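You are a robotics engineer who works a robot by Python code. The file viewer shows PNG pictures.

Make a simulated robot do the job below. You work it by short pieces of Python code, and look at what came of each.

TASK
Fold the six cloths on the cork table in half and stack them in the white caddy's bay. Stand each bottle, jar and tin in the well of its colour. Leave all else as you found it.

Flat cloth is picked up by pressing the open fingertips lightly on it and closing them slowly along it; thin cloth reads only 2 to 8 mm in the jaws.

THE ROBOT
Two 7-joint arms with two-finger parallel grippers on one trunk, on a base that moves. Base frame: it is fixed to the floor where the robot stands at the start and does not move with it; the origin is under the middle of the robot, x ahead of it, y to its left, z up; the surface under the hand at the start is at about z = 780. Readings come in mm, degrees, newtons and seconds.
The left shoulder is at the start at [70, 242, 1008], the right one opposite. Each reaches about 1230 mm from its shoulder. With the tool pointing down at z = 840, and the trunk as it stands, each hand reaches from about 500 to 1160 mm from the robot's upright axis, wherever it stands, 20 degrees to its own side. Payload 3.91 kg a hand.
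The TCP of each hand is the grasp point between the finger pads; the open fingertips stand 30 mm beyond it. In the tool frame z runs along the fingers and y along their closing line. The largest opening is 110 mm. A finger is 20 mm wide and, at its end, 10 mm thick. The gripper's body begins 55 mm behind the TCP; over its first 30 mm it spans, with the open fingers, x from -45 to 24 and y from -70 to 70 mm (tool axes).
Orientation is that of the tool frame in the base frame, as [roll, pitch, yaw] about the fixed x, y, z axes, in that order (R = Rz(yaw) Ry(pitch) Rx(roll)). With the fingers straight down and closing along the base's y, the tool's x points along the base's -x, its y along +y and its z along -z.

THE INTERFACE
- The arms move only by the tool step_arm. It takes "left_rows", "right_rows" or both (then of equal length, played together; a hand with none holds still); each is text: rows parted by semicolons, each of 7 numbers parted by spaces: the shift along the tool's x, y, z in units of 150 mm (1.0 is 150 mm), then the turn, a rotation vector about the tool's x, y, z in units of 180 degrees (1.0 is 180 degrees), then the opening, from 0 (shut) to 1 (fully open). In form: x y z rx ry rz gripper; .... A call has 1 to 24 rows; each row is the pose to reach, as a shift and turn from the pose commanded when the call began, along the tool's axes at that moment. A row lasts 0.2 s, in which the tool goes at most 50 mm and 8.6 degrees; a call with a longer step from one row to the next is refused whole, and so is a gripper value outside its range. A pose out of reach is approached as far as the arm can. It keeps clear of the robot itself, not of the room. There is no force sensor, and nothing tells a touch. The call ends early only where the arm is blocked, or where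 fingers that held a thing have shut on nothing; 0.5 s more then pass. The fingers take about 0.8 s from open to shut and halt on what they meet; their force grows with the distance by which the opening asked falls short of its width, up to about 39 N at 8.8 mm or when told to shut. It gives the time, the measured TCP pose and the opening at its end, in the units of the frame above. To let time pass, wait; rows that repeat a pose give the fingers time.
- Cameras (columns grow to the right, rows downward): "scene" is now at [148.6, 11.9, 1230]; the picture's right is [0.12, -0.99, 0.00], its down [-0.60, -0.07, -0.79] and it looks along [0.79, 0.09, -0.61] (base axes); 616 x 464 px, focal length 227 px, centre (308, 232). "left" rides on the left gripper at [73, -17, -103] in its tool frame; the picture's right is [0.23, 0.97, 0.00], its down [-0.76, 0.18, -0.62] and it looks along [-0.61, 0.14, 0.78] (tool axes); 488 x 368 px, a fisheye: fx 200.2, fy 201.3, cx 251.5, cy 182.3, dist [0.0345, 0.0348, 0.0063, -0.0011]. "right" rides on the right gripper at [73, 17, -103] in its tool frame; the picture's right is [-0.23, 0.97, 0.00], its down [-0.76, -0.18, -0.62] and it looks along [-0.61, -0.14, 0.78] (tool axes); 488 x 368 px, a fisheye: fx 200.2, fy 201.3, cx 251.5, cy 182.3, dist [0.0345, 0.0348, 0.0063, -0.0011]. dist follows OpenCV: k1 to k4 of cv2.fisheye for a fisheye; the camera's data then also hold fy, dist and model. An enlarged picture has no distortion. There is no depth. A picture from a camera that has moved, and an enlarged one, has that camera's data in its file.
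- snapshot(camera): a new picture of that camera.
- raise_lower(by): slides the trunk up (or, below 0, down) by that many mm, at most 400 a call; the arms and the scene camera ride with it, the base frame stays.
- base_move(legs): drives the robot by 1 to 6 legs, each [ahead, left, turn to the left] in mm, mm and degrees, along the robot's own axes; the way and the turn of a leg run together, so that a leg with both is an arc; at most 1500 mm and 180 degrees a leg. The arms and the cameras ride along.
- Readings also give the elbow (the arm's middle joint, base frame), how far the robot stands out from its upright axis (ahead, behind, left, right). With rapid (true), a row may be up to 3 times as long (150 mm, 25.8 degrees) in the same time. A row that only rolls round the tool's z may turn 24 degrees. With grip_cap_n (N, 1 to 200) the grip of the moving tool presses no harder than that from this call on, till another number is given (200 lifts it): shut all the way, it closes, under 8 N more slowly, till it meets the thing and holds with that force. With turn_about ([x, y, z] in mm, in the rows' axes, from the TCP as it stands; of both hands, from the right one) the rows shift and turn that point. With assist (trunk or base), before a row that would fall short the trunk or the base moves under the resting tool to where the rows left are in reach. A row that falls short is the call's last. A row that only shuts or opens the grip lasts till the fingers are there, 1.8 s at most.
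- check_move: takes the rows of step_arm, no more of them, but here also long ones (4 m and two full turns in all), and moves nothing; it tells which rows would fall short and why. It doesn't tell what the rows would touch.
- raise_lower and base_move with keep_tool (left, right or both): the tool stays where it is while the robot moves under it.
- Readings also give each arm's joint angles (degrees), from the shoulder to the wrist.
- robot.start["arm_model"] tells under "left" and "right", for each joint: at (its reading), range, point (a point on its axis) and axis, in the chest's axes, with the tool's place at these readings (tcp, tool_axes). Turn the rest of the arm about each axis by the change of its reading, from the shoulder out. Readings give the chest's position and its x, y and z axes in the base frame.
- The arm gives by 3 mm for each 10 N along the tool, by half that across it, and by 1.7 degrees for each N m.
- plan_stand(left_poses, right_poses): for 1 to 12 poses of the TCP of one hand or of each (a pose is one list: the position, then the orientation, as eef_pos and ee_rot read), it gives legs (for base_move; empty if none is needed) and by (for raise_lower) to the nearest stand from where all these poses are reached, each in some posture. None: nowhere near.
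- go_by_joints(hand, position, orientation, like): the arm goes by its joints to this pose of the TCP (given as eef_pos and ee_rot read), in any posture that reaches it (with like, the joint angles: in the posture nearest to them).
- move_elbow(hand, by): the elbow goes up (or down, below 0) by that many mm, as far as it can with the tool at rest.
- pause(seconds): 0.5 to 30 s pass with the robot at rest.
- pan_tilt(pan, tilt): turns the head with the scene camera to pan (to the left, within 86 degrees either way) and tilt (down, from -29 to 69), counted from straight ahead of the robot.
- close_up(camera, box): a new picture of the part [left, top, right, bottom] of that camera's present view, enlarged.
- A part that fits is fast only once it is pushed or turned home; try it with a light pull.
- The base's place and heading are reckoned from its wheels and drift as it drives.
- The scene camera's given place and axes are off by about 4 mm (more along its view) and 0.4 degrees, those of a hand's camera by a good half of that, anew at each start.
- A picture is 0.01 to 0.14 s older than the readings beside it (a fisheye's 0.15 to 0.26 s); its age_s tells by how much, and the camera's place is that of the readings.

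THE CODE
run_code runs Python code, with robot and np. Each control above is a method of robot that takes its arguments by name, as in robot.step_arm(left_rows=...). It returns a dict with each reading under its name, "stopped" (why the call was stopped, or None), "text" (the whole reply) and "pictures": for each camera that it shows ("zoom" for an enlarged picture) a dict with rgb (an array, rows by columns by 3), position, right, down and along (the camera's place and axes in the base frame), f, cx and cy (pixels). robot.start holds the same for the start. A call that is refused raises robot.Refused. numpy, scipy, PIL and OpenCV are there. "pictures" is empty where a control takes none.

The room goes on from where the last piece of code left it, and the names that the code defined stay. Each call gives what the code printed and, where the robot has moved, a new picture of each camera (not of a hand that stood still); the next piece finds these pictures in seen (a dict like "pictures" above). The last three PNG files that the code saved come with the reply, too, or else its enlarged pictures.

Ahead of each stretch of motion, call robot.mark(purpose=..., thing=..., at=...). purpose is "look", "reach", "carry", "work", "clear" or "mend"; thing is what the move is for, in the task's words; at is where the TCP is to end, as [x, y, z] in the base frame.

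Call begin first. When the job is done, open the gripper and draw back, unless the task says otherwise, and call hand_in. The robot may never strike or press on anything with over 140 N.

Request:
begin()

```text
The code runs in /workdir/runs/start0.
t: 0.0
left_eef_pos: [620.7, 347.3, 989.9]
left_ee_rot: [179.9, -0.1, -179.9]
left_width: 110.0
left_joint angles: [114.6, 67.0, -97.4, 121.0, 105.7, -98.1, 54.5]
left_elbow: [295.0, 726.0, 1106.0]
right_eef_pos: [860.9, -215.0, 1018.6]
right_ee_rot: [-179.9, 0.0, -180.0]
right_width: 110.0
right_joint angles: [108.3, 39.3, -95.0, 86.7, -76.6, 97.1, -132.4]
right_elbow: [490.0, -557.0, 1144.0]
trunk travel left (down, up): [-453.0, 487.0]
robot x, y, heading: [0.4, -1.2, 0.3]
stands out: [920.0, 270.0, 810.0, 640.0]
chest position: [9.3, 1.3, 1007.3]
chest axes: [[1.0, -0.0001, -0.0092], [0.0001, 1.0, -0.0013], [0.0092, 0.0013, 1.0]]
head pan, tilt: [6.8, 37.0]
at 0 s; pictures: scene, right, left
```

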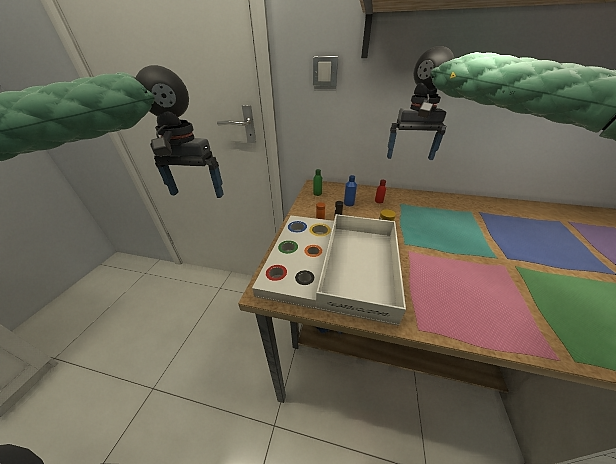

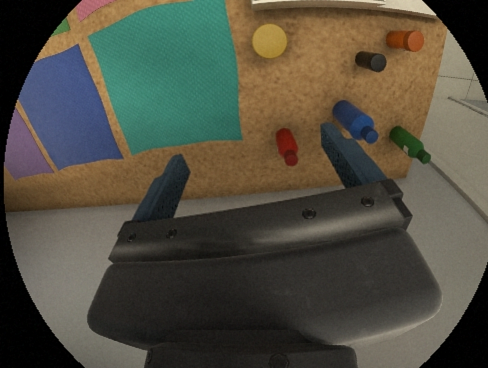

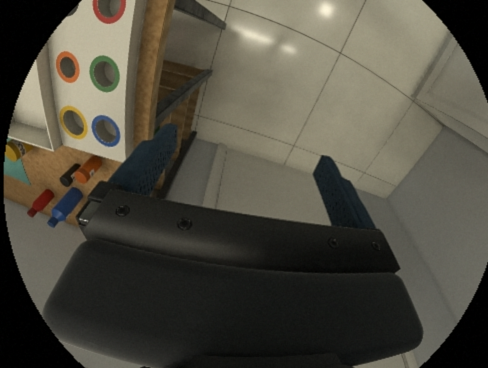

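```python
import numpy as np, cv2, json
from PIL import Image
s=robot.start
for k,v in s.items():
    if k=='pictures':
        for c,p in v.items():
            print(c,{a:(b if a!='rgb' else b.shape) for a,b in p.items()})
    elif k!='text': print(k,v)
r=robot.close_up(camera='scene',box=[240,160,440,330]); Image.fromarray(r['pictures']['zoom']['rgb']).save('a.png')
print({a:(b if a!='rgb' else b.shape) for a,b in r['pictures']['zoom'].items()})
r=robot.close_up(camera='scene',box=[390,180,616,400]); Image.fromarray(r['pictures']['zoom']['rgb']).save('b.png')
```

```text
stopped None
t 0.0
left_eef_pos [620.7, 347.3, 989.9]
left_ee_rot [179.9, -0.1, -179.9]
left_width 110.0
left_joint angles [114.6, 67.0, -97.4, 121.0, 105.7, -98.1, 54.5]
left_elbow [295.0, 726.0, 1106.0]
right_eef_pos [860.9, -215.0, 1018.6]
right_ee_rot [-179.9, 0.0, -180.0]
right_width 110.0
right_joint angles [108.3, 39.3, -95.0, 86.7, -76.6, 97.1, -132.4]
right_elbow [490.0, -557.0, 1144.0]
trunk travel left (down, up) [-453.0, 487.0]
robot x, y, heading [0.4, -1.2, 0.3]
stands out [920.0, 270.0, 810.0, 640.0]
chest position [9.3, 1.3, 1007.3]
chest axes [[1.0, -0.0001, -0.0092], [0.0001, 1.0, -0.0013], [0.0092, 0.0013, 1.0]]
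head pan, tilt [6.8, 37.0]
scene {'position': array([ 148.6,   11.9, 1230. ]), 'right': array([ 1.182e-01, -9.930e-01,  2.000e-04]), 'down': array([-0.6044, -0.0721, -0.7934]), 'along': array([ 0.7878,  0.0936, -0.6087]), 'f': 227.4, 'cx': 308.0, 'cy': 232.0, 'age_s': 0.127, 'rgb': (464, 616, 3)}
right {'position': array([ 788.4, -198.2, 1121.4]), 'right': array([ 0.2298,  0.9733, -0.0016]), 'down': array([ 0.761 , -0.1787,  0.6236]), 'along': array([ 0.6067, -0.1446, -0.7817]), 'f': 200.2, 'cx': 251.5, 'cy': 182.3, 'fy': 201.3, 'dist': array([ 0.0345,  0.0348,  0.0063, -0.0011]), 'model': 'fisheye', 'age_s': 0.181, 'rgb': (368, 488, 3)}
left {'position': array([ 548.4,  329.2, 1092.8]), 'right': array([-0.2265,  0.974 ,  0.0013]), 'down': array([0.7625, 0.1765, 0.6225]), 'along': array([ 0.606 ,  0.142 , -0.7827]), 'f': 200.2, 'cx': 251.5, 'cy': 182.3, 'fy': 201.3, 'dist': array([ 0.0345,  0.0348,  0.0063, -0.0011]), 'model': 'fisheye', 'age_s': 0.183, 'rgb': (368, 488, 3)}
arm_model {'left': {'at': [114.56, 67.0, -97.36, 120.96, 105.66, -98.05, 54.5], 'range': [[-66.0, 170.0], [-23.0, 147.0], [-147.0, 147.0], [2.0, 144.0], [-164.0, 164.0], [-115.0, 115.0], [-172.0, 172.0]], 'point': [[60.7, 154.6, 1.5], [60.7, 241.2, 1.6], [118.1, 390.5, 28.7], [284.7, 724.5, 101.9], [404.4, 617.6, 135.7], [599.1, 344.0, 185.4], [600.0, 344.2, 130.4]], 'axis': [[0.0, -1.0, -0.0013], [-0.4241, -0.0012, 0.9056], [-0.3538, -0.9203, -0.1669], [0.3138, 0.0513, -0.9481], [-0.5735, 0.806, -0.1462], [-0.8133, -0.5816, -0.0159], [-0.0166, -0.0041, 0.9999]], 'slides': [False, False, False, False, False, False, False], 'tcp': [602.3, 344.8, -4.6], 'tool_axes': [[-0.9999, -0.001, -0.0166], [-0.0011, 1.0, 0.0041], [0.0166, 0.0041, -0.9999]]}, 'right': {'at': [108.28, 39.34, -94.99, 86.69, -76.63, 97.1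, -132.38], 'range': [[-66.0, 170.0], [-23.0, 147.0], [-147.0, 147.0], [2.0, 144.0], [-164.0, 164.0], [-115.0, 115.0], [-172.0, 172.0]], 'point': [[60.7, -157.2, 1.1], [60.7, -243.8, 1.0], [179.5, -346.7, 41.3], [479.8, -558.2, 140.0], [612.2, -466.4, 170.7], [838.6, -217.8, 217.1], [839.6, -217.7, 162.1]], 'axis': [[0.0, -1.0, -0.0013], [0.3225, 0.0012, -0.9466], [0.732, -0.6343, 0.2486], [-0.2691, 0.066, 0.9609], [0.6671, 0.7324, 0.1365], [-0.7381, 0.6746, -0.0123], [0.0179, 0.0013, -0.9998]], 'slides': [False, False, False, False, False, False, False], 'tcp': [842.0, -217.5, 27.1], 'tool_axes': [[-0.9998, 0.0007, -0.0179], [0.0007, 1.0, 0.0014], [0.0179, 0.0013, -0.9998]]}}
{'position': array([ 148.6,   11.9, 1230. ]), 'right': array([ 1.182e-01, -9.930e-01,  2.000e-04]), 'down': array([-0.6044, -0.0721, -0.7934]), 'along': array([ 0.7878,  0.0936, -0.6087]), 'f': 620.7, 'cx': 220.7, 'cy': 196.5, 'age_s': 0.127, 'rgb': (464, 616, 3)}
at 0 s; pictures: a.png, b.png
```

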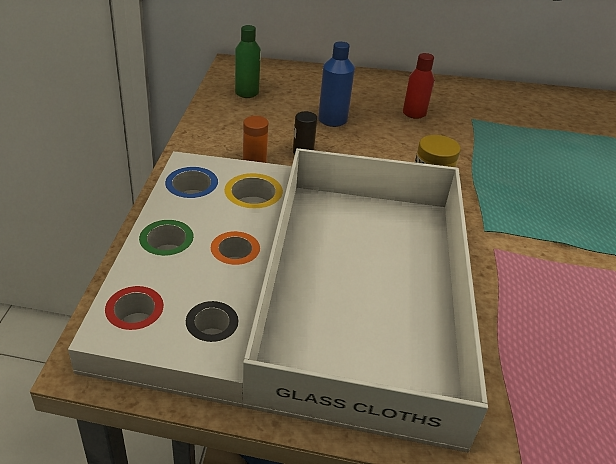

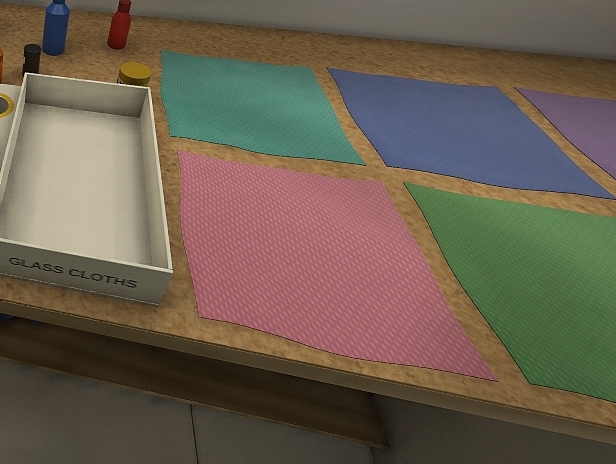

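```python
from scipy.spatial.transform import Rotation as Rot
def ray(p,u,v):
    if p.get('model')=='fisheye':
        K=np.array([[p['f'],0,p['cx']],[0,p['fy'],p['cy']],[0,0,1.]])
        a=cv2.fisheye.undistortPoints(np.array([[[u,v]]],float),K,np.array(p['dist'],float))[0,0]
    else: a=((u-p['cx'])/p['f'],(v-p['cy'])/p.get('fy',p['f']))
    d=a[0]*p['right']+a[1]*p['down']+p['along']; return d/np.linalg.norm(d)
def onz(p,u,v,z):
    d=ray(p,u,v); return p['position']+d*(z-p['position'][2])/d[2]
def proj(p,X):
    X=np.atleast_2d(X)-p['position']; c=np.stack([X@p['right'],X@p['down'],X@p['along']],1)
    if p.get('model')=='fisheye':
        r=np.hypot(c[:,0],c[:,1])+1e-9; th=np.arctan2(r,c[:,2]); k=p['dist']
        td=th*(1+k[0]*th**2+k[1]*th**4+k[2]*th**6+k[3]*th**8)
        return np.stack([p['cx']+p['f']*td*c[:,0]/r,p['cy']+p['fy']*td*c[:,1]/r],1)
    return np.stack([p['cx']+p['f']*c[:,0]/c[:,2],p['cy']+p.get('fy',p['f'])*c[:,1]/c[:,2]],1)
def tri(obs):
    A=np.zeros((3,3));b=np.zeros(3)
    for p,u,v in obs:
        d=ray(p,u,v);M=np.eye(3)-np.outer(d,d);A+=M;b+=M@p['position']
    X=np.linalg.solve(A,b)
    return X,[np.linalg.norm(np.cross(X-p['position'],ray(p,u,v))).round(1) for p,u,v in obs]
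def zoom(cam,box,name=None):
    p=robot.close_up(camera=cam,box=list(box))['pictures']['zoom']
    if name: Image.fromarray(p['rgb']).save(name)
    return p
def ortho(p,z,x0,x1,y0,y1,res=1.0):
    # picture: up=+x, left=+y
    xs=np.arange(x1,x0,-res); ys=np.arange(y1,y0,-res)
    X,Y=np.meshgrid(xs,ys,indexing='ij')
    P=np.stack([X.ravel(),Y.ravel(),np.full(X.size,z)],1)
    uv=proj(p,P).astype(np.float32)
    bad=((P-p['position'])@p['along'])<=0; uv[bad]=-10
    return cv2.remap(p['rgb'],uv[:,0].reshape(X.shape),uv[:,1].reshape(X.shape),cv2.INTER_CUBIC)
np.set_printoptions(precision=1,suppress=True,linewidth=150)
S0=s['pictures']['scene'];R0=s['pictures']['right'];L0=s['pictures']['left']
Z1=zoom('scene',[240,160,440,330]); Z2=zoom('scene',[290,160,410,230],'z2.png'); Z3=zoom('scene',[245,205,345,300],'z3.png')
ZR1=zoom('right',[230,10,450,180],'zr1.png')
ZL1=zoom('left',[0,0,170,230])
ZR2=zoom('right',[10,0,260,190])
robot.mark(purpose='look',thing='the six cloths',at=[860,-215,1018])
r=robot.pan_tilt(pan=-35,tilt=37); print(r['text'])
```

```text
t: 1.5
left_eef_pos: [620.9, 347.2, 990.2]
left_ee_rot: [180.0, -0.2, -179.9]
left_width: 110.0
left_joint angles: [114.6, 67.0, -97.3, 120.9, 105.7, -98.1, 54.5]
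left_elbow: [295.0, 726.0, 1106.0]
right_eef_pos: [861.3, -215.1, 1018.3]
right_ee_rot: [-179.9, -0.1, -180.0]
right_width: 110.0
right_joint angles: [108.3, 39.3, -95.0, 86.6, -76.6, 97.1, -132.4]
right_elbow: [491.0, -556.0, 1144.0]
trunk travel left (down, up): [-453.0, 487.0]
robot x, y, heading: [0.4, -1.2, 0.3]
stands out: [920.0, 270.0, 810.0, 640.0]
chest position: [9.3, 1.3, 1007.3]
chest axes: [[1.0, -0.0001, -0.0092], [0.0001, 1.0, -0.0013], [0.0092, 0.0013, 1.0]]
head pan, tilt: [-35.0, 37.0]
at 1 s; pictures: scene, z2.png, z3.png, zr1.png
```

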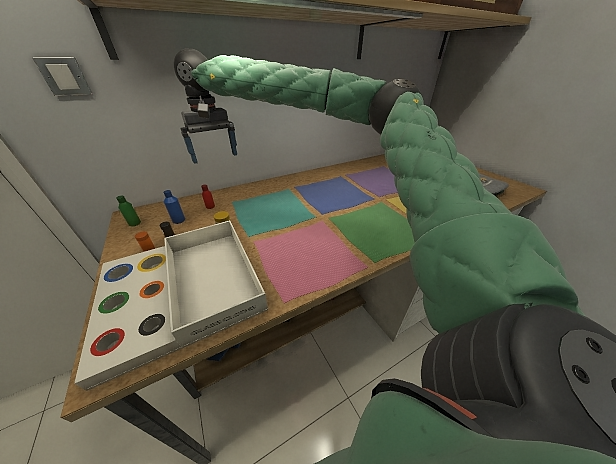

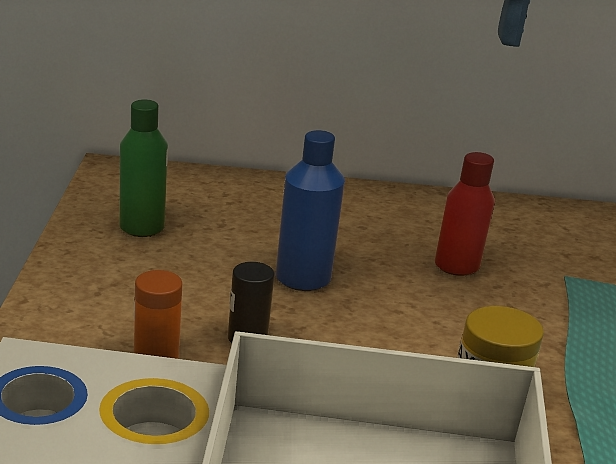

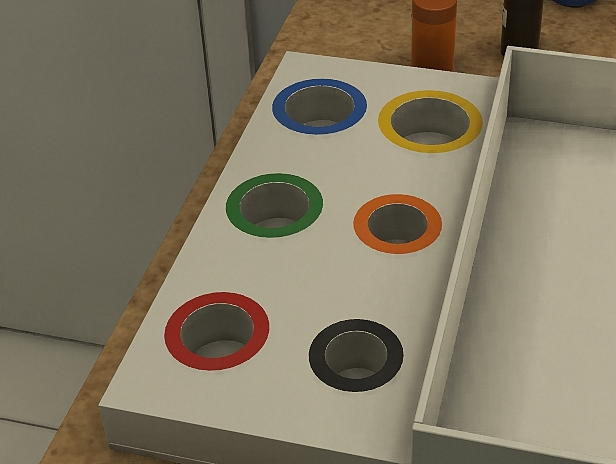

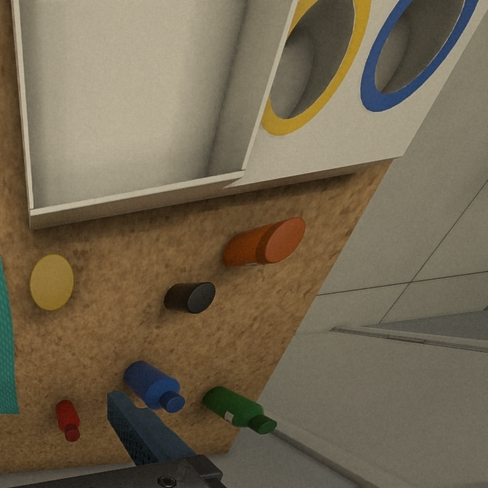

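```python
S1=seen['scene']
for p in (ZR1,ZL1,ZR2,S1): print({a:(np.round(b,3).tolist() if a!='rgb' else b.shape) for a,b in p.items()})
Z4=zoom('scene',[220,130,560,330],'z4.png')
Image.fromarray(ZL1['rgb']).save('zl1.png')
Image.fromarray(ZR2['rgb']).save('zr2.png')
```

```text
{'position': [788.4, -198.2, 1121.4], 'right': [0.23, 0.973, -0.002], 'down': [0.761, -0.179, 0.624], 'along': [0.607, -0.145, -0.782], 'f': 214.0, 'cx': 28.9, 'cy': 458.8, 'age_s': 0.181, 'rgb': (488, 488, 3)}
{'position': [548.4, 329.2, 1092.8], 'right': [-0.226, 0.974, 0.001], 'down': [0.762, 0.176, 0.622], 'along': [0.606, 0.142, -0.783], 'f': 113.8, 'cx': 243.8, 'cy': 243.8, 'age_s': 0.183, 'rgb': (488, 488, 3)}
{'position': [788.4, -198.2, 1121.4], 'right': [0.23, 0.973, -0.002], 'down': [0.761, -0.179, 0.624], 'along': [0.607, -0.145, -0.782], 'f': 221.2, 'cx': 474.2, 'cy': 474.2, 'age_s': 0.181, 'rgb': (488, 488, 3)}
{'position': [133.4, -48.9, 1230.2], 'right': [-0.573, -0.819, 0.006], 'down': [-0.5, 0.344, -0.795], 'along': [0.649, -0.459, -0.607], 'f': 227.4, 'cx': 308.0, 'cy': 232.0, 'age_s': 0.114, 'rgb': (464, 616, 3)}
at 1 s; pictures: z4.png, zl1.png, zr2.png
```

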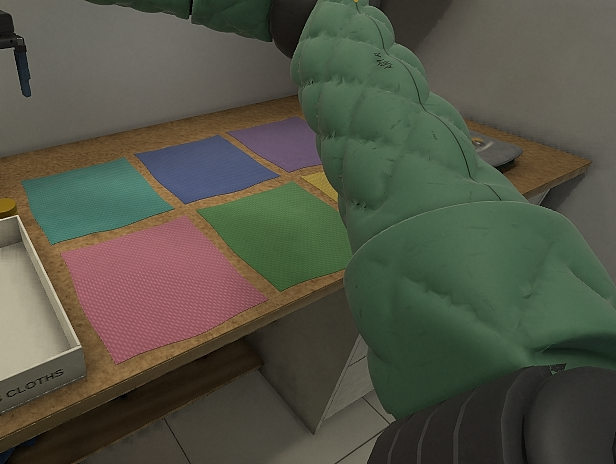

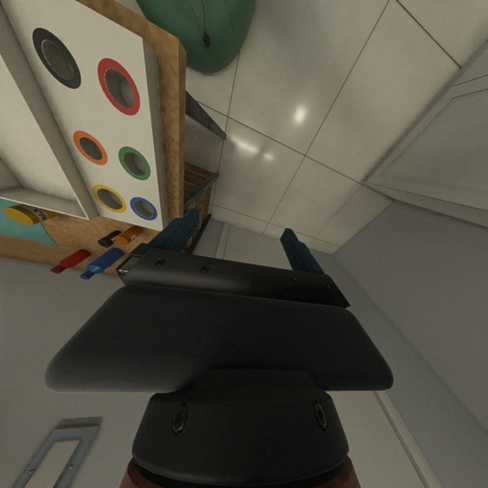

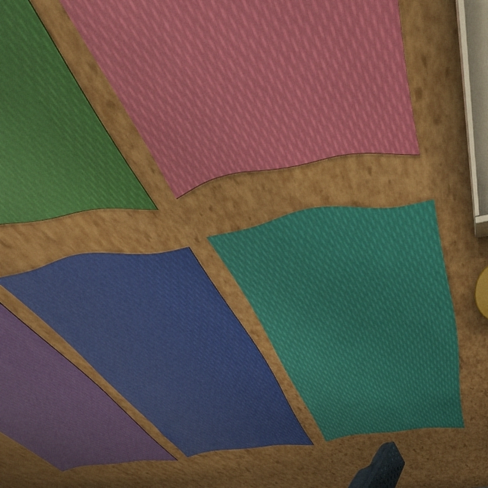

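```python
for (a,b,c) in [((22,181),(462,427),'teal far left'),((52,244),(434,200),'teal near left'),((173,208),(208,238),'teal near right'),((127,158),(327,440),'teal far right'),((62,252),(419,155),'pink far left'),((196,210),(157,209),'green far left')]:
    print(c,tri([(Z4,*a),(ZR2,*b)]))
def grid(im,x0,x1,y0,y1,res,step=100):
    im=im.copy()
    for x in range(int(np.ceil(x0/step)*step),int(x1),step):
        r=int((x1-x)/res); cv2.line(im,(0,r),(8,r),(255,255,255),1); cv2.putText(im,str(x),(10,r+4),0,0.4,(255,255,255),1)
        for y in range(int(np.ceil(y0/step)*step),int(y1),step):
            c=int((y1-y)/res); cv2.drawMarker(im,(c,r),(255,255,255),0,5)
    for y in range(int(np.ceil(y0/step)*step),int(y1),step):
        c=int((y1-y)/res); cv2.putText(im,str(y),(c-15,12),0,0.4,(255,255,255),1)
    return im
B=(380,1200,-1400,250)
Image.fromarray(grid(ortho(S1,780,*B,1.3),*B,1.3)).save('o1.png')
Image.fromarray(grid(ortho(R0,780,*B,1.3),*B,1.3)).save('o2.png')
Image.fromarray(grid(ortho(S0,780,*B,1.3),*B,1.3)).save('o3.png')
```

```text
teal far left (array([ 951.6, -258.1,  775.8]), [np.float64(0.6), np.float64(0.6)])
teal near left (array([ 704.6, -220.9,  777.7]), [np.float64(0.6), np.float64(0.6)])
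teal near right (array([ 674.4, -463.9,  779.5]), [np.float64(0.3), np.float64(0.3)])
teal far right (array([ 923.2, -507. ,  770.6]), [np.float64(2.2), np.float64(2.2)])
pink far left (array([ 675.6, -225.9,  776.7]), [np.float64(1.2), np.float64(1.2)])
green far left (array([ 645. , -497.9,  777.2]), [np.float64(0.6), np.float64(0.6)])
at 1 s; pictures: o1.png, o2.png, o3.png
```

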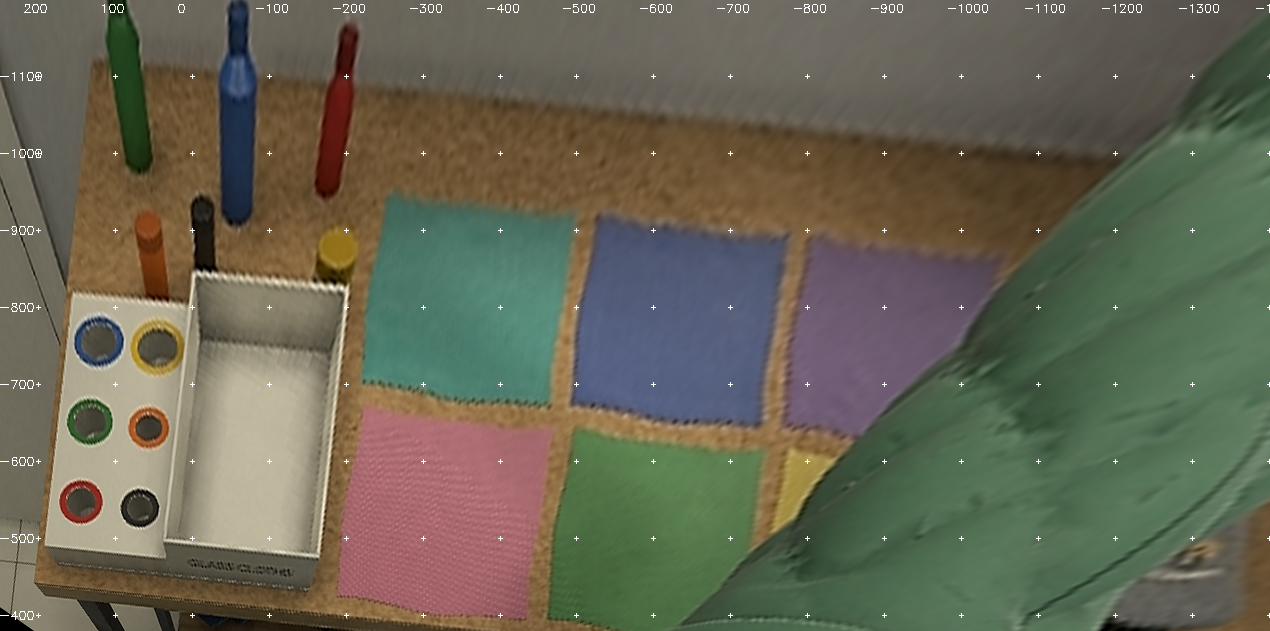

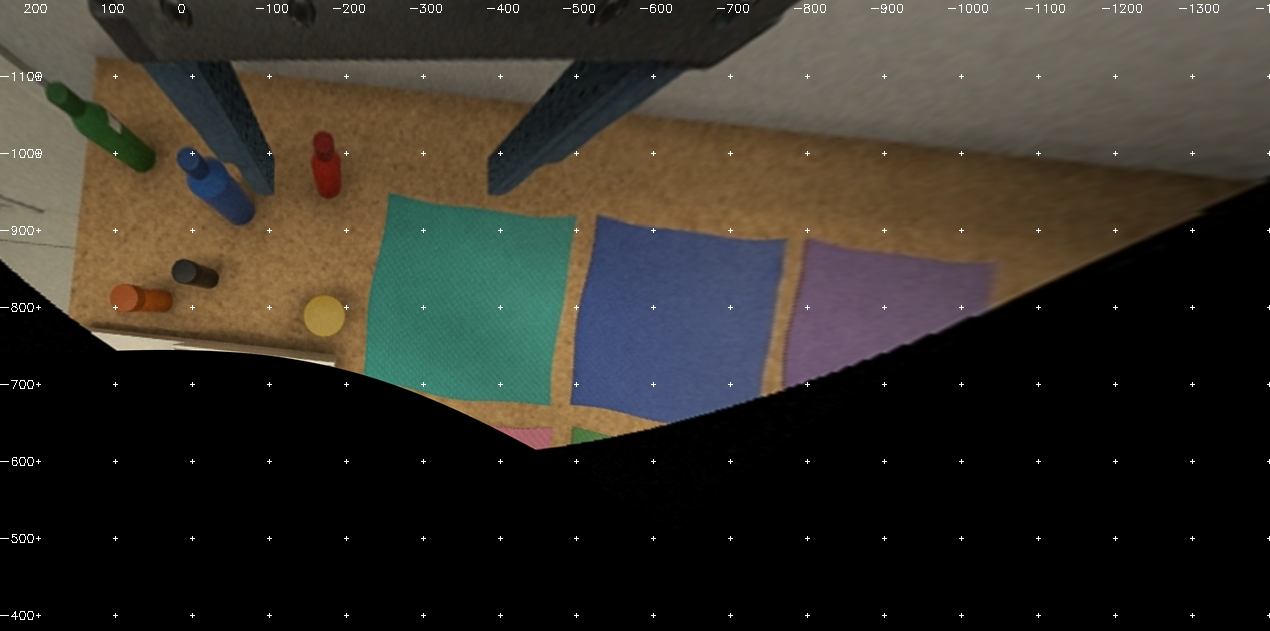

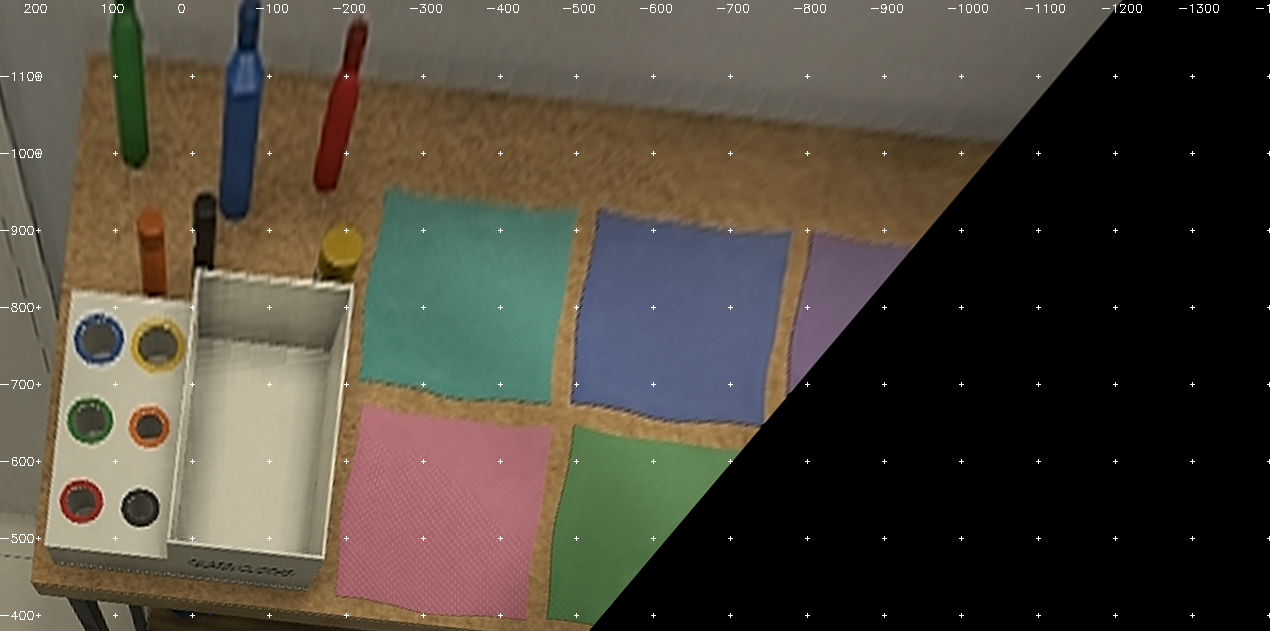

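```python
print('bay far left',tri([(Z2,237,334),(ZR1,246,174)]))
print('bay far right',tri([(Z2,541,367),(ZR1,29,213)]))
print('block far left',tri([(Z3,314,52),(ZR1,402,157)]))
for n,a,b in [('green',(145,105),(266,425)),('blue',(319,137),(174,403)),('red',(479,159),(72,435)),('orange',(159,281),(285,240)),('black',(253,272),(201,297)),('yellow',(504,326),(52,282))]:
    print(n,tri([(Z2,*a),(ZR1,*b)]))
for n,a,b in [('blue',(320,106),(143,208)),('yellow',(430,121),(110,199)),('green',(274,204),(134,163)),('orange',(398,223),(90,148)),('red',(217,329),(118,86)),('black',(356,354),(56,57))]:
    print(n,tri([(Z3,*a),(ZL1,*b)]))
for uv in [(297,150),(458,168),(244,361),(488,404)]: print(onz(Z1,*uv,840))
print('near right foot',onz(Z1,474,446,777))
for uv in [(365,57),(372,12),(600,5)]:
    d=ray(S0,*uv); n=np.array([np.cos(np.radians(-6.5)),np.sin(np.radians(-6.5)),0]); 
    t=((np.array([1115,0,0])-S0['position'])@n)/(d@n); print(S0['position']+t*d)
zoom('scene',[0,0,616,200],'a.png')
```

```text
bay far left (array([757.9,  -5.8, 835.2]), [np.float64(0.6), np.float64(0.6)])
bay far right (array([ 738.5, -184.9,  838.5]), [np.float64(1.8), np.float64(1.8)])
block far left (array([775. , 128.3, 815. ]), [np.float64(4.1), np.float64(4.1)])
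green (array([995.3,  70.8, 879. ]), [np.float64(3.3), np.float64(3.3)])
blue (array([929. , -56.9, 889.6]), [np.float64(3.2), np.float64(3.2)])
red (array([ 959.5, -174.8,  866.9]), [np.float64(2.3), np.float64(2.3)])
orange (array([810. ,  45.2, 837.1]), [np.float64(2.2), np.float64(2.2)])
black (array([839.5, -16.5, 831.1]), [np.float64(2.5), np.float64(2.5)])
yellow (array([ 789.6, -172.6,  833.3]), [np.float64(1.7), np.float64(1.7)])
blue (array([707.7, 110.8, 816.4]), [np.float64(0.6), np.float64(0.6)])
yellow (array([702. ,  40.6, 815.1]), [np.float64(0.7), np.float64(0.7)])
green (array([611.7, 121.9, 816.6]), [np.float64(0.7), np.float64(0.7)])
orange (array([604.8,  50.8, 816.4]), [np.float64(1.0), np.float64(1.0)])
red (array([514.6, 132.3, 817.3]), [np.float64(0.3), np.float64(0.3)])
black (array([506.8,  61.8, 817.2]), [np.float64(0.3), np.float64(0.3)])
[750.5  -4.5 840. ]
[ 735.3 -180.8  840. ]
[449.6  29.6 840. ]
[ 432.7 -147.9  840. ]
near right foot [ 438.3 -154.5  777. ]
[1107.8  -62.8 1231.4]
[1107.3  -67.3 1338.4]
[1043.1 -631.3 1336.4]
at 1 s; pictures: a.png
```

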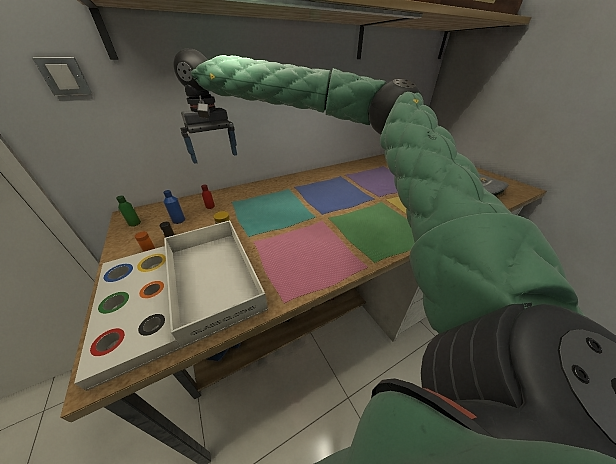

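```python
ZA=zoom('scene',[105,175,245,265]); ZB=zoom('scene',[70,240,190,370])
TH=np.radians(-6.5)
robot.mark(purpose='reach',thing='the cloths on the cork table',at=[782,-738,1018])
r=robot.base_move(legs=[[-26,-428,-6.8]]); print(r['text'])
r=robot.pan_tilt(pan=10,tilt=45); print(r['text'])
```

```text
t: 4.5
left_eef_pos: [606.9, -139.2, 990.0]
left_ee_rot: [179.9, -0.2, 173.2]
left_width: 110.0
left_joint angles: [114.5, 67.0, -97.3, 121.0, 105.7, -98.0, 54.5]
left_elbow: [329.0, 276.0, 1106.0]
right_eef_pos: [778.7, -725.8, 1018.7]
right_ee_rot: [-179.9, -0.1, 173.1]
right_width: 110.0
right_joint angles: [108.3, 39.3, -95.0, 86.7, -76.6, 97.2, -132.4]
right_elbow: [371.0, -1021.0, 1144.0]
trunk travel left (down, up): [-453.0, 487.0]
robot x, y, heading: [-51.4, -411.9, -6.7]
stands out: [920.0, 270.0, 810.0, 640.0]
chest position: [-41.1, -410.2, 1007.3]
chest axes: [[0.9929, -0.1186, -0.0091], [0.1186, 0.9929, -0.0008], [0.0092, -0.0003, 1.0]]
head pan, tilt: [-35.0, 37.0]
t: 6.0
left_eef_pos: [607.0, -137.8, 989.6]
left_ee_rot: [-180.0, -0.2, 173.3]
left_width: 110.0
left_joint angles: [114.5, 67.0, -97.4, 120.9, 105.7, -98.0, 54.5]
left_elbow: [328.0, 277.0, 1105.0]
right_eef_pos: [779.2, -724.3, 1018.7]
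right_ee_rot: [-179.9, -0.1, 173.2]
right_width: 110.0
right_joint angles: [108.3, 39.3, -95.0, 86.7, -76.6, 97.2, -132.4]
right_elbow: [371.0, -1020.0, 1144.0]
trunk travel left (down, up): [-453.0, 487.0]
robot x, y, heading: [-51.3, -411.5, -6.7]
stands out: [920.0, 270.0, 810.0, 640.0]
chest position: [-40.9, -409.3, 1007.3]
chest axes: [[0.993, -0.118, -0.0092], [0.118, 0.993, -0.0013], [0.0093, 0.0002, 1.0]]
head pan, tilt: [10.0, 45.0]
at 6 s; pictures: scene, right, left, 014_zoom.png, 015_zoom.png
```

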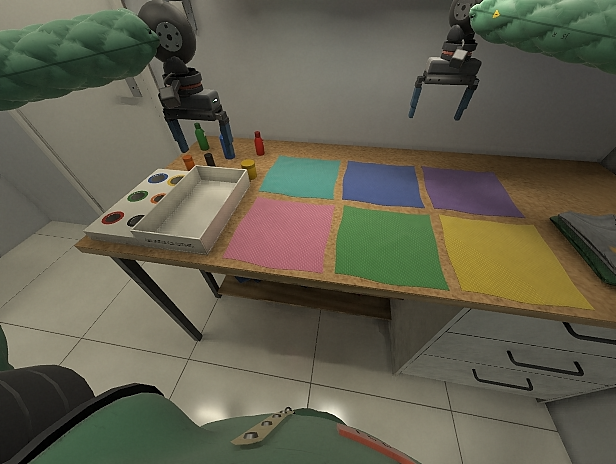

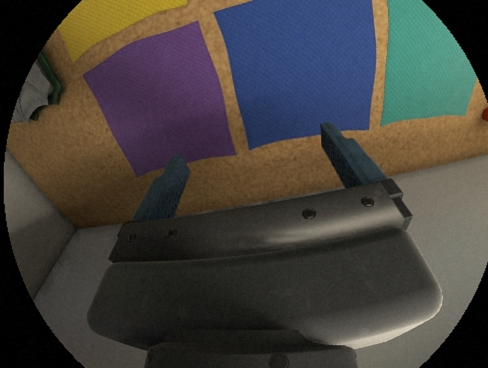

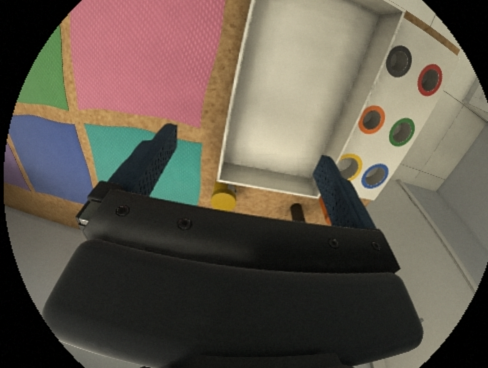

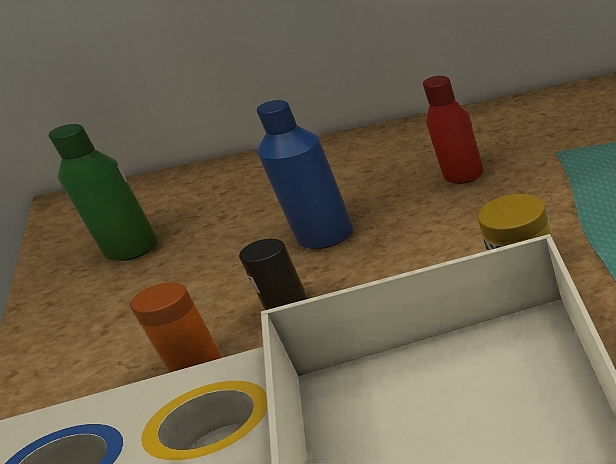

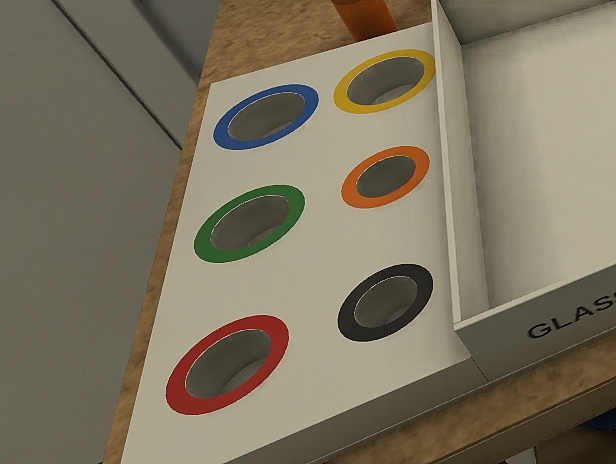

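```python
S2,R2,L2=seen['scene'],seen['right'],seen['left']
RT=Rot.from_euler('z',TH).as_matrix()
def T2B(P): return np.asarray(P,float)@RT.T
def B2T(P): return np.asarray(P,float)@RT
def orthoT(ps,z,u0,u1,v0,v1,res=1.0,g=True,step=100):
    if isinstance(ps,dict): ps=[ps]
    us=np.arange(u1,u0,-res); vs=np.arange(v1,v0,-res)
    U,V=np.meshgrid(us,vs,indexing='ij')
    P=T2B(np.stack([U.ravel(),V.ravel(),np.full(U.size,z)],1))
    out=np.zeros(U.shape+(3,),np.uint8)
    for p in ps:
        uv=proj(p,P).astype(np.float32)
        h,w=p['rgb'].shape[:2]
        ok=(((P-p['position'])@p['along'])>0)&(uv[:,0]>0)&(uv[:,0]<w-1)&(uv[:,1]>0)&(uv[:,1]<h-1)
        uv[~ok]=-10
        im=cv2.remap(p['rgb'],uv[:,0].reshape(U.shape)-0.5,uv[:,1].reshape(U.shape)-0.5,cv2.INTER_CUBIC,borderMode=cv2.BORDER_REPLICATE)
        ok=ok.reshape(U.shape); out[ok]=im[ok]
    return grid(out,u0,u1,v0,v1,res,step) if g else out
def save(im,n): Image.fromarray(im).save(n)
S2z=[S2]+[zoom('scene',b) for b in ([70,120,270,270],[215,140,415,290],[400,150,616,312])]
L2z=[L2]+[zoom('left',b) for b in ([40,0,240,200],[200,0,400,200],[330,30,460,200])]
R2z=[R2]+[zoom('right',b) for b in ([60,0,260,200],[200,0,400,200])]
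B=(380,1130,-1150,280)
save(orthoT(S2z,778,*B,1.1),'o1.png');save(orthoT(L2z,778,*B,1.1),'o2.png');save(orthoT(R2z,778,*B,1.1),'o3.png')
```

```text
at 6 s; pictures: o1.png, o2.png, o3.png
```

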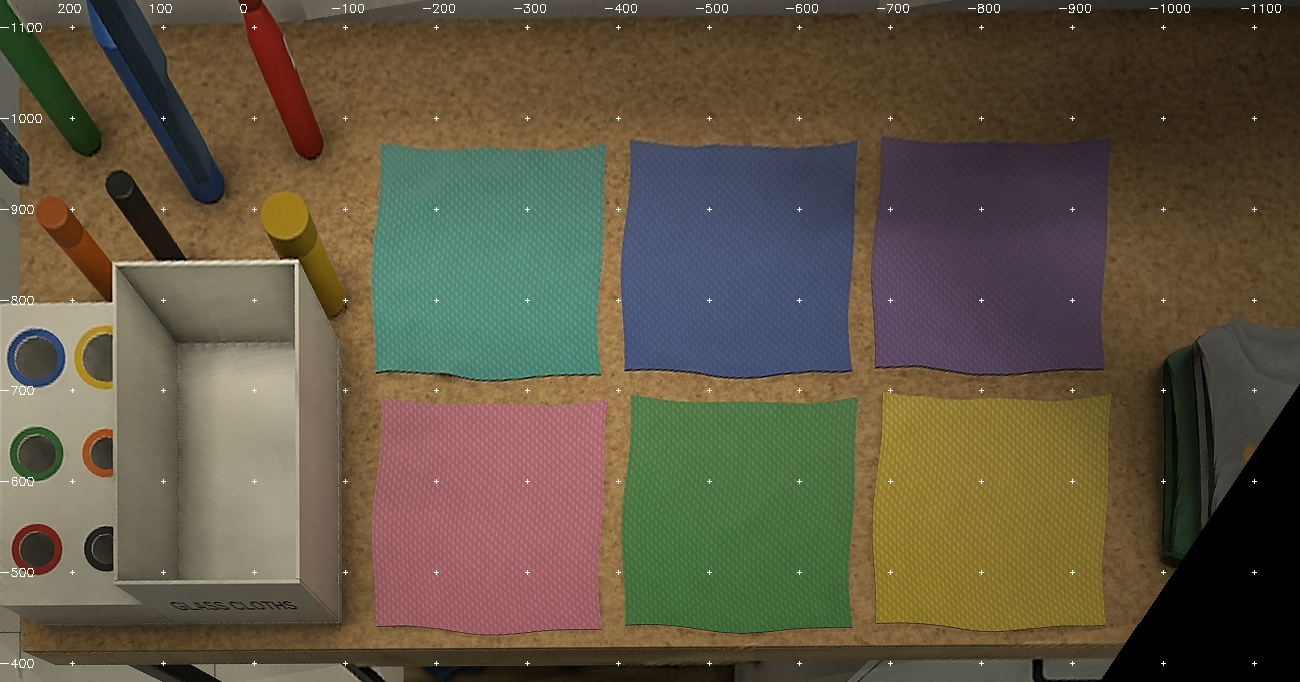

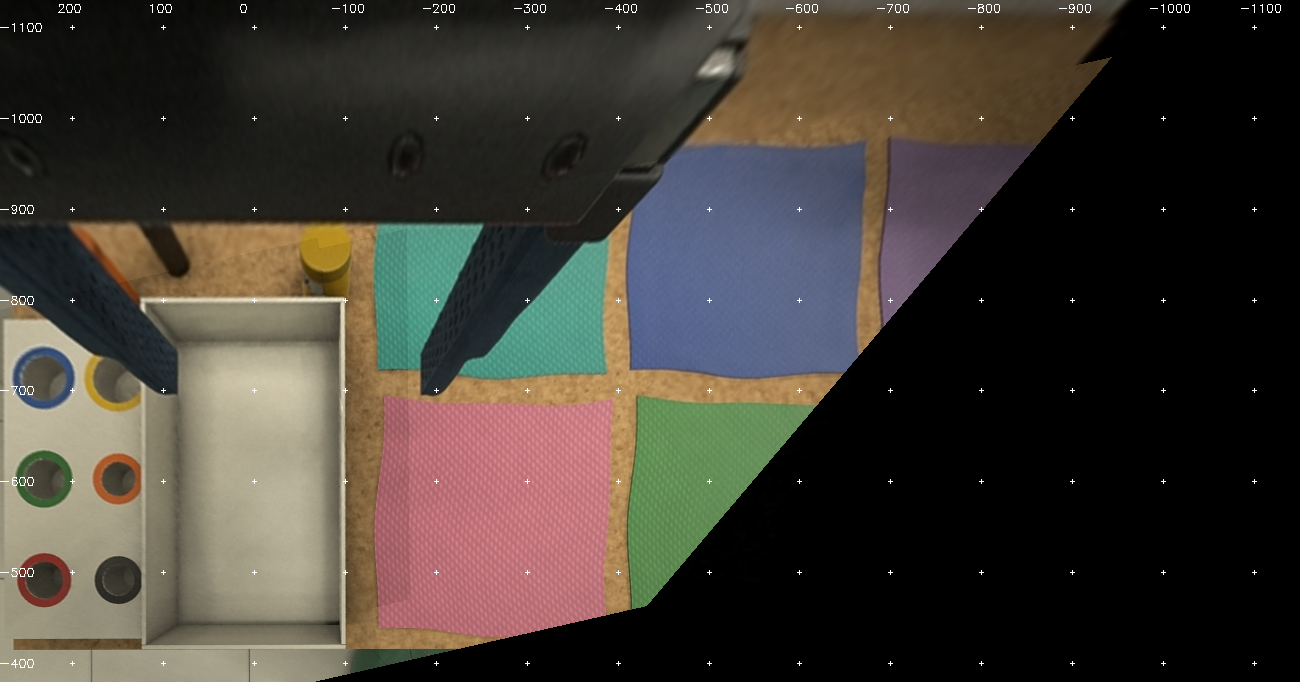

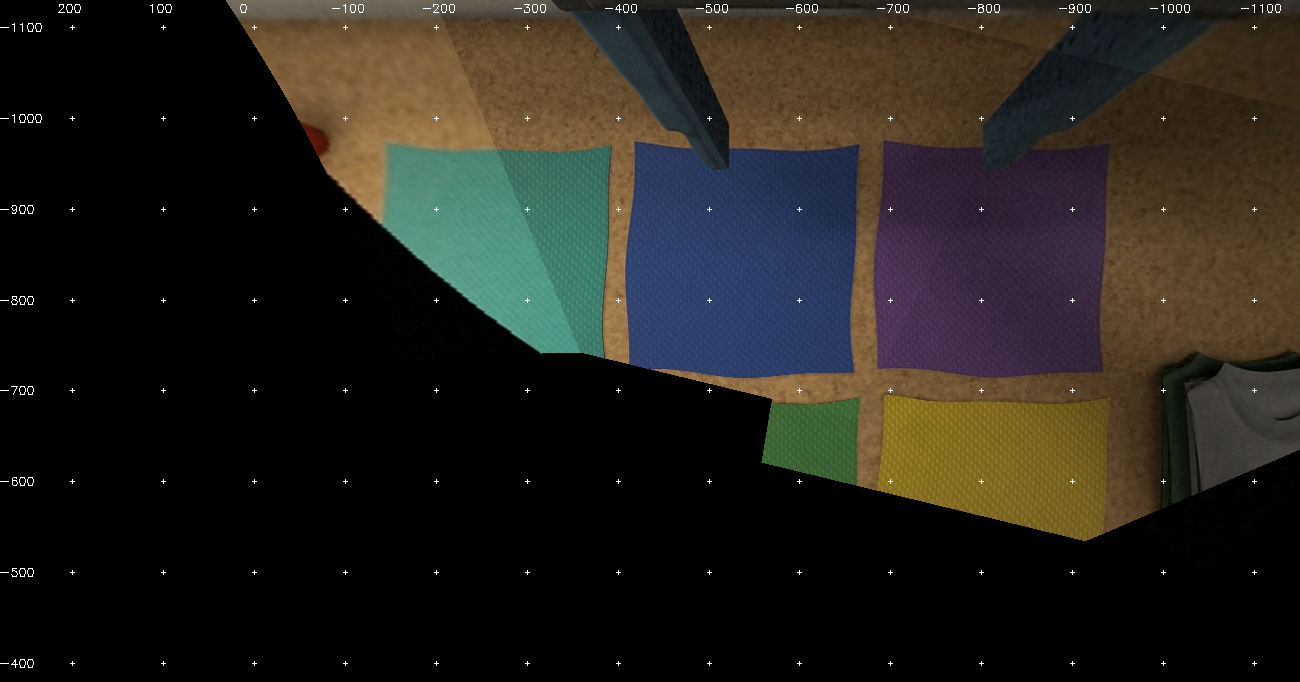

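```python
CL={'pink':(563,-260),'green':(565,-535),'yellow':(566,-812),'teal':(844,-260),'blue':(846,-535),'purple':(848,-812)}
def corners(ps,name,z=778,res=0.5,h=140):
    uc,vc=CL[name]
    im=orthoT(ps,z,uc-h,uc+h,vc-h,vc+h,res,g=False).astype(np.float32)
    im=cv2.GaussianBlur(im,(0,0),1.0)
    ch=im/(im.sum(2,keepdims=True)+1e-3)
    n=im.shape[0]; out={}
    for su in (1,-1):
        for sv in (1,-1):
            def px(u,v): return int((uc+h-u)/res),int((vc+h-v)/res)
            r,c=px(uc+su*105,vc+sv*100); ci=np.median(ch[r-8:r+8,c-8:c+8].reshape(-1,3),0)
            if im[r,c].sum()<20: continue
            r2,c2=px(uc+su*105,vc+sv*135); co=np.median(ch[r2-8:r2+8,c2-2:c2+2].reshape(-1,3),0)
            d=ci-co; m=(((ch-co)@d)/(d@d)>0.5).astype(np.uint8)
            m=cv2.morphologyEx(m,cv2.MORPH_OPEN,np.ones((3,3)))
            nl,lab=cv2.connectedComponents(m); rr,cc=np.nonzero(lab==lab[r,c])
            U=uc+h-rr*res;V=vc+h-cc*res; k=np.argmax(su*U+sv*V)
            out[(su,sv)]=np.array([U[k],V[k]])
    return out
CO={}
for cam,ps in (('S',S2z),('L',L2z),('R',R2z)):
    for n in CL:
        CO[cam,n]=corners(ps,n); print(cam,n,{k:v.tolist() for k,v in CO[cam,n].items()})
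```

```text
S pink {(1, 1): [693.0, -140.0], (1, -1): [691.0, -387.0], (-1, 1): [442.5, -133.0], (-1, -1): [439.0, -381.0]}
S green {(1, 1): [694.5, -414.5], (1, -1): [693.0, -663.0], (-1, 1): [443.5, -407.5], (-1, -1): [441.5, -656.5]}
S yellow {(1, 1): [700.5, -693.0], (1, -1): [696.5, -939.5], (-1, 1): [445.0, -682.5], (-1, -1): [442.5, -935.0]}
S teal {(1, 1): [972.0, -139.5], (1, -1): [971.0, -385.5], (-1, 1): [722.0, -132.5], (-1, -1): [720.0, -380.0]}
S blue {(1, 1): [975.5, -414.0], (1, -1): [975.5, -661.5], (-1, 1): [723.5, -407.5], (-1, -1): [723.5, -656.0]}
S purple {(1, 1): [979.5, -690.5], (1, -1): [978.5, -940.5], (-1, 1): [727.0, -683.0], (-1, -1): [726.0, -934.0]}
L pink {(1, 1): [694.5, -142.5], (1, -1): [691.0, -393.0], (-1, 1): [440.0, -136.0], (-1, -1): [423.5, -399.5]}
L green {(1, 1): [694.5, -422.0]}
L yellow {}
L teal {(1, 1): [970.0, -162.5], (1, -1): [981.5, -399.5], (-1, 1): [724.5, -135.5], (-1, -1): [721.5, -386.0]}
L blue {(1, 1): [977.5, -419.0], (1, -1): [971.0, -668.5], (-1, 1): [725.5, -413.5], (-1, -1): [714.5, -655.5]}
L purple {(1, 1): [978.5, -701.0]}
R pink {}
R green {(1, -1): [692.5, -665.5]}
R yellow {(1, 1): [697.0, -693.0], (1, -1): [693.0, -938.5]}
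R teal {(1, 1): [971.5, -147.0], (1, -1): [970.0, -390.5]}
R blue {(1, 1): [974.0, -419.0], (1, -1): [970.5, -664.0], (-1, 1): [727.5, -412.0], (-1, -1): [721.5, -658.5]}
R purple {(1, 1): [975.0, -692.5], (1, -1): [972.0, -937.5], (-1, 1): [725.5, -685.0], (-1, -1): [722.5, -932.5]}
at 6 s; pictures: none, as the robot has not moved
```

```python
from scipy.optimize import least_squares
good={'S':[(n,k) for n in CL for k in CO['S',n]],
 'L':[('pink',(1,1)),('pink',(1,-1)),('pink',(-1,1)),('green',(1,1)),('teal',(-1,1)),('teal',(-1,-1)),('blue',(-1,1))],
 'R':[(n,k) for n in CL for k in CO['R',n]]}
cams={'S':S2,'L':L2,'R':R2}
def adj(p,e):
    q=dict(p);M=np.stack([p['right'],p['down'],p['along']],1)
    q['position']=p['position']+M@e[:3];M=M@Rot.from_rotvec(np.radians(e[3:])).as_matrix()
    q['right'],q['down'],q['along']=M.T;return q
keys=good['S']
def res(x):
    z=x[0];E={c:x[1+6*i:7+6*i] for i,c in enumerate('SLR')};P=x[19:].reshape(-1,2);o=[(z-780)/5]
    for c in 'SLR':
        k=1 if c=='S' else .55
        o+=list(E[c][:3]/(np.array([2.5,2.5,4])*k))+list(E[c][3:]/(0.25*k))
        q=adj(cams[c],E[c])
        for key in good[c]:
            uv=proj(cams[c],T2B([*CO[c,key[0]][key[1]],778]))[0]
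            o+=list((B2T(onz(q,*uv,z))[:2]-P[keys.index(key)])/1.0)
    return np.array(o)
x0=np.r_[779,np.zeros(18),np.array([CO['S',n][k] for n,k in keys]).ravel()]
so=least_squares(res,x0); x=so.x
cov=np.linalg.inv(so.jac.T@so.jac)
print(x[0],np.sqrt(cov[0,0]),np.round(x[1:19].reshape(3,6),2).tolist(),so.cost)
P=x[19:].reshape(6,4,2)
for n,p in zip(CL,P): print(n,p.mean(0),p.round(1).tolist())
ERR={'scene':x[1:7],'left':x[7:13],'right':x[13:19]}
```

```text
778.6583635158788 1.7740451443171754 [[2.52, -0.51, -0.6, -0.02, -0.08, 0.25], [0.31, -0.66, 2.79, -0.01, 0.01, 0.07], [0.33, 0.47, -3.0, -0.03, 0.08, 0.02]] 11.1154736090076
pink [ 566.5 -261.7] [[694.0, -141.4], [690.3, -388.8], [442.8, -134.2], [438.8, -382.4]]
green [ 566.9 -536.8] [[693.6, -416.9], [690.7, -664.4], [443.2, -408.9], [440.0, -657.2]]
yellow [ 567.8 -812.1] [[696.6, -693.1], [691.8, -938.5], [443.4, -683.0], [439.7, -933.6]]
teal [ 846.3 -261.5] [[972.2, -141.9], [969.8, -387.8], [723.4, -134.2], [719.8, -381.9]]
blue [ 847.4 -536.5] [[973.9, -416.4], [970.9, -663.0], [724.3, -409.4], [720.4, -657.4]]
purple [ 848.  -811.8] [[975.0, -691.7], [971.8, -938.6], [724.1, -684.1], [721.3, -932.8]]
at 6 s; pictures: none, as the robot has not moved
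```

```python
from scipy.interpolate import PchipInterpolator
RD=np.diag([-1.,1,-1])
def Rtool(yaw=0,rx=0,ry=0):  # table axes: yaw about z, then lean about table u (rx) and v (ry), degrees
    return RT@Rot.from_rotvec(np.radians([rx,ry,0])).as_matrix()@Rot.from_euler('z',yaw,degrees=True).as_matrix()@RD
CMD={};LAST={}
def meas(r,h): return np.array(r[h+'_eef_pos'],float),Rot.from_euler('xyz',r[h+'_ee_rot'],degrees=True).as_matrix()
ST={}
def sync(r,hs=('left','right')):
    for h in hs:
        CMD[h]=meas(r,h); p,R=CMD[h]; M=RT.T@R@RD
        ST[h]=np.r_[B2T(p),np.degrees(np.arctan2(M[1,0],M[0,0])),0,0,ST[h][6] if h in ST else r[h+'_width']]
sync(r)
# state = u v z yaw rx ry opening(mm)
def rows(h,states):
    p0,R0_=CMD[h];o=[]
    for s_ in states:
        d=R0_.T@(T2B(s_[:3])-p0)/150; w=Rot.from_matrix(R0_.T@Rtool(*s_[3:6])).as_rotvec()/np.pi
        o.append(' '.join('%.5f'%a for a in [*d,*w,np.clip(s_[6]/110,0,1)]))
    return '; '.join(o)
def K(u,v,z,w,yaw=0,rx=0,ry=0): return np.array([u,v,z,yaw,rx,ry,w],float)
def plan(vmax=42,amax=16,**ks):
    # smooth joint timing of one or two hands through equally many key states
    A={h:np.array([ST[h]]+list(k)) for h,k in ks.items()}
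    def dist(a): 
        d=np.diff(a,axis=0); return np.maximum(np.linalg.norm(d[:,:3],axis=1),np.linalg.norm(d[:,3:6],axis=1)*5.6)
    t=np.r_[0,np.cumsum(np.max([dist(a) for a in A.values()],0)+1e-3)]
    F={h:PchipInterpolator(t,a) for h,a in A.items()}
    tt=np.linspace(0,t[-1],600); sl=np.r_[0,np.cumsum(np.max([dist(f(tt)) for f in F.values()],0)+1e-9)];L=sl[-1]
    for n in range(1,200):
        v=np.array([min(vmax,amax*(i+1),amax*0.75*(n-i)) for i in range(n)],float)
        if v.sum()>=L: break
    q=np.interp(np.cumsum(v)/v.sum()*L,sl,tt)
    return {h:f(q) for h,f in F.items()}
def cat(*ps): return {h:np.vstack([p[h] for p in ps]) for h in ps[0]}
def check(P):
    return robot.check_move(**{h+'_rows':rows(h,s_[np.unique(np.linspace(0,len(s_)-1,min(24,len(s_))).round().astype(int))]) for h,s_ in P.items()})['text']
def show(r):
    for h in ('left','right'):
        p,R=meas(r,h); print(h,'at',B2T(p),'err',B2T(p)-ST[h][:3],'rot err %.1f'%np.degrees(Rot.from_matrix(R.T@CMD[h][1]).magnitude()),'w',r[h+'_width'],'j',r[h+'_joint angles'],'elb',B2T(r[h+'_elbow']))
    print('t',r['t'],'stopped',r['stopped'],'chest z',r['chest position'][2])
def run(P,quiet=False,**kw):
    global r
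    n=len(next(iter(P.values())))
    for i in range(0,n,24):
        r=robot.step_arm(**{h+'_rows':rows(h,s_[i:i+24]) for h,s_ in P.items()},**kw)
        for h,s_ in P.items():
            e=s_[i:i+24][-1]; ST[h]=e.copy(); CMD[h]=(T2B(e[:3]),Rtool(*e[3:6]))
        if r['stopped'] or 'short' in r['text']:
            print(r['text']); show(r); raise RuntimeError('stopped')
    if not quiet: show(r)
    return r
print(ST)
P=plan(left=[K(490,-235,930,50),K(463,-258.5,832,40)],right=[K(690,-310,930,50),K(660,-263.5,832,40)])
print(len(P['left']));print(P['left']);print(P['right']);print(check(P))
```

```text
{'left': array([618.7, -68.2, 989.6,  -0.2,   0. ,   0. , 110. ]), 'right': array([ 856.2, -631.4, 1018.7,   -0.3,    0. ,    0. ,  110. ])}
14
[[ 613.7  -75.6  989.5   -0.2    0.     0.   107.4]
 [ 603.5  -90.5  989.    -0.2    0.     0.   102.3]
 [ 590.1 -109.9  987.4   -0.1    0.     0.    95.6]
 [ 576.4 -129.1  984.6   -0.1    0.     0.    88.9]
 [ 562.5 -148.2  980.4   -0.1    0.     0.    82.2]
 [ 548.5 -167.   974.7   -0.1    0.     0.    75.6]
 [ 534.1 -185.3  967.1   -0.     0.     0.    68.9]
 [ 519.6 -203.   957.4   -0.     0.     0.    62.4]
 [ 504.7 -219.8  945.    -0.     0.     0.    56. ]
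 [ 489.5 -235.5  929.4    0.     0.     0.    49.8]
 [ 477.7 -246.6  899.     0.     0.     0.    45.2]
 [ 470.  -253.1  866.1    0.     0.     0.    42.4]
 [ 465.3 -256.8  843.3    0.     0.     0.    40.8]
 [ 463.  -258.5  832.     0.     0.     0.    40. ]]
[[ 849.3 -617.2 1018.6   -0.3    0.     0.   107.4]
 [ 835.5 -588.8 1017.7   -0.2    0.     0.   102.3]
 [ 817.3 -551.6 1014.9   -0.2    0.     0.    95.6]
 [ 799.  -514.7 1010.3   -0.2    0.     0.    88.9]
 [ 780.7 -478.  1003.6   -0.1    0.     0.    82.2]
 [ 762.3 -442.   994.6   -0.1    0.     0.    75.6]
 [ 744.  -406.6  983.    -0.1    0.     0.    68.9]
 [ 725.6 -372.4  968.5   -0.     0.     0.    62.4]
 [ 707.4 -339.6  950.7   -0.     0.     0.    56. ]
 [ 689.4 -309.1  929.2    0.     0.     0.    49.8]
 [ 675.9 -287.2  897.1    0.     0.     0.    45.2]
 [ 667.5 -274.2  865.1    0.     0.     0.    42.4]
 [ 662.5 -266.9  843.1    0.     0.     0.    40.8]
 [ 660.  -263.5  832.     0.     0.     0.    40. ]]
every row is in reach
at 6 s; pictures: scene
```

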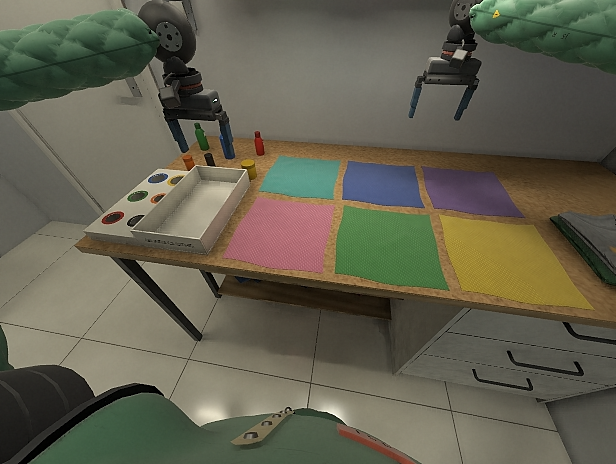

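```python
robot.mark(purpose='reach',thing='pink cloth',at=T2B([660,-263.5,807]).tolist())
run(P)
```

```text
left at [ 462.8 -259.8  833. ] err [-0.2 -1.3  1. ] rot err 0.2 w 40.9 j [105.1, 52.2, -102.9, 143.7, 94.2, -82.1, 90.3] elb [ 419.3  233.  1094. ]
right at [ 659.3 -265.3  833.4] err [-0.7 -1.8  1.4] rot err 0.3 w 40.9 j [100.1, 14.9, -98.6, 103.7, -82.4, 81.6, -92.5] elb [ 590.  -761.1 1095. ]
t 9.9 stopped None chest z 1006.9
at 10 s; pictures: scene, right, left
```

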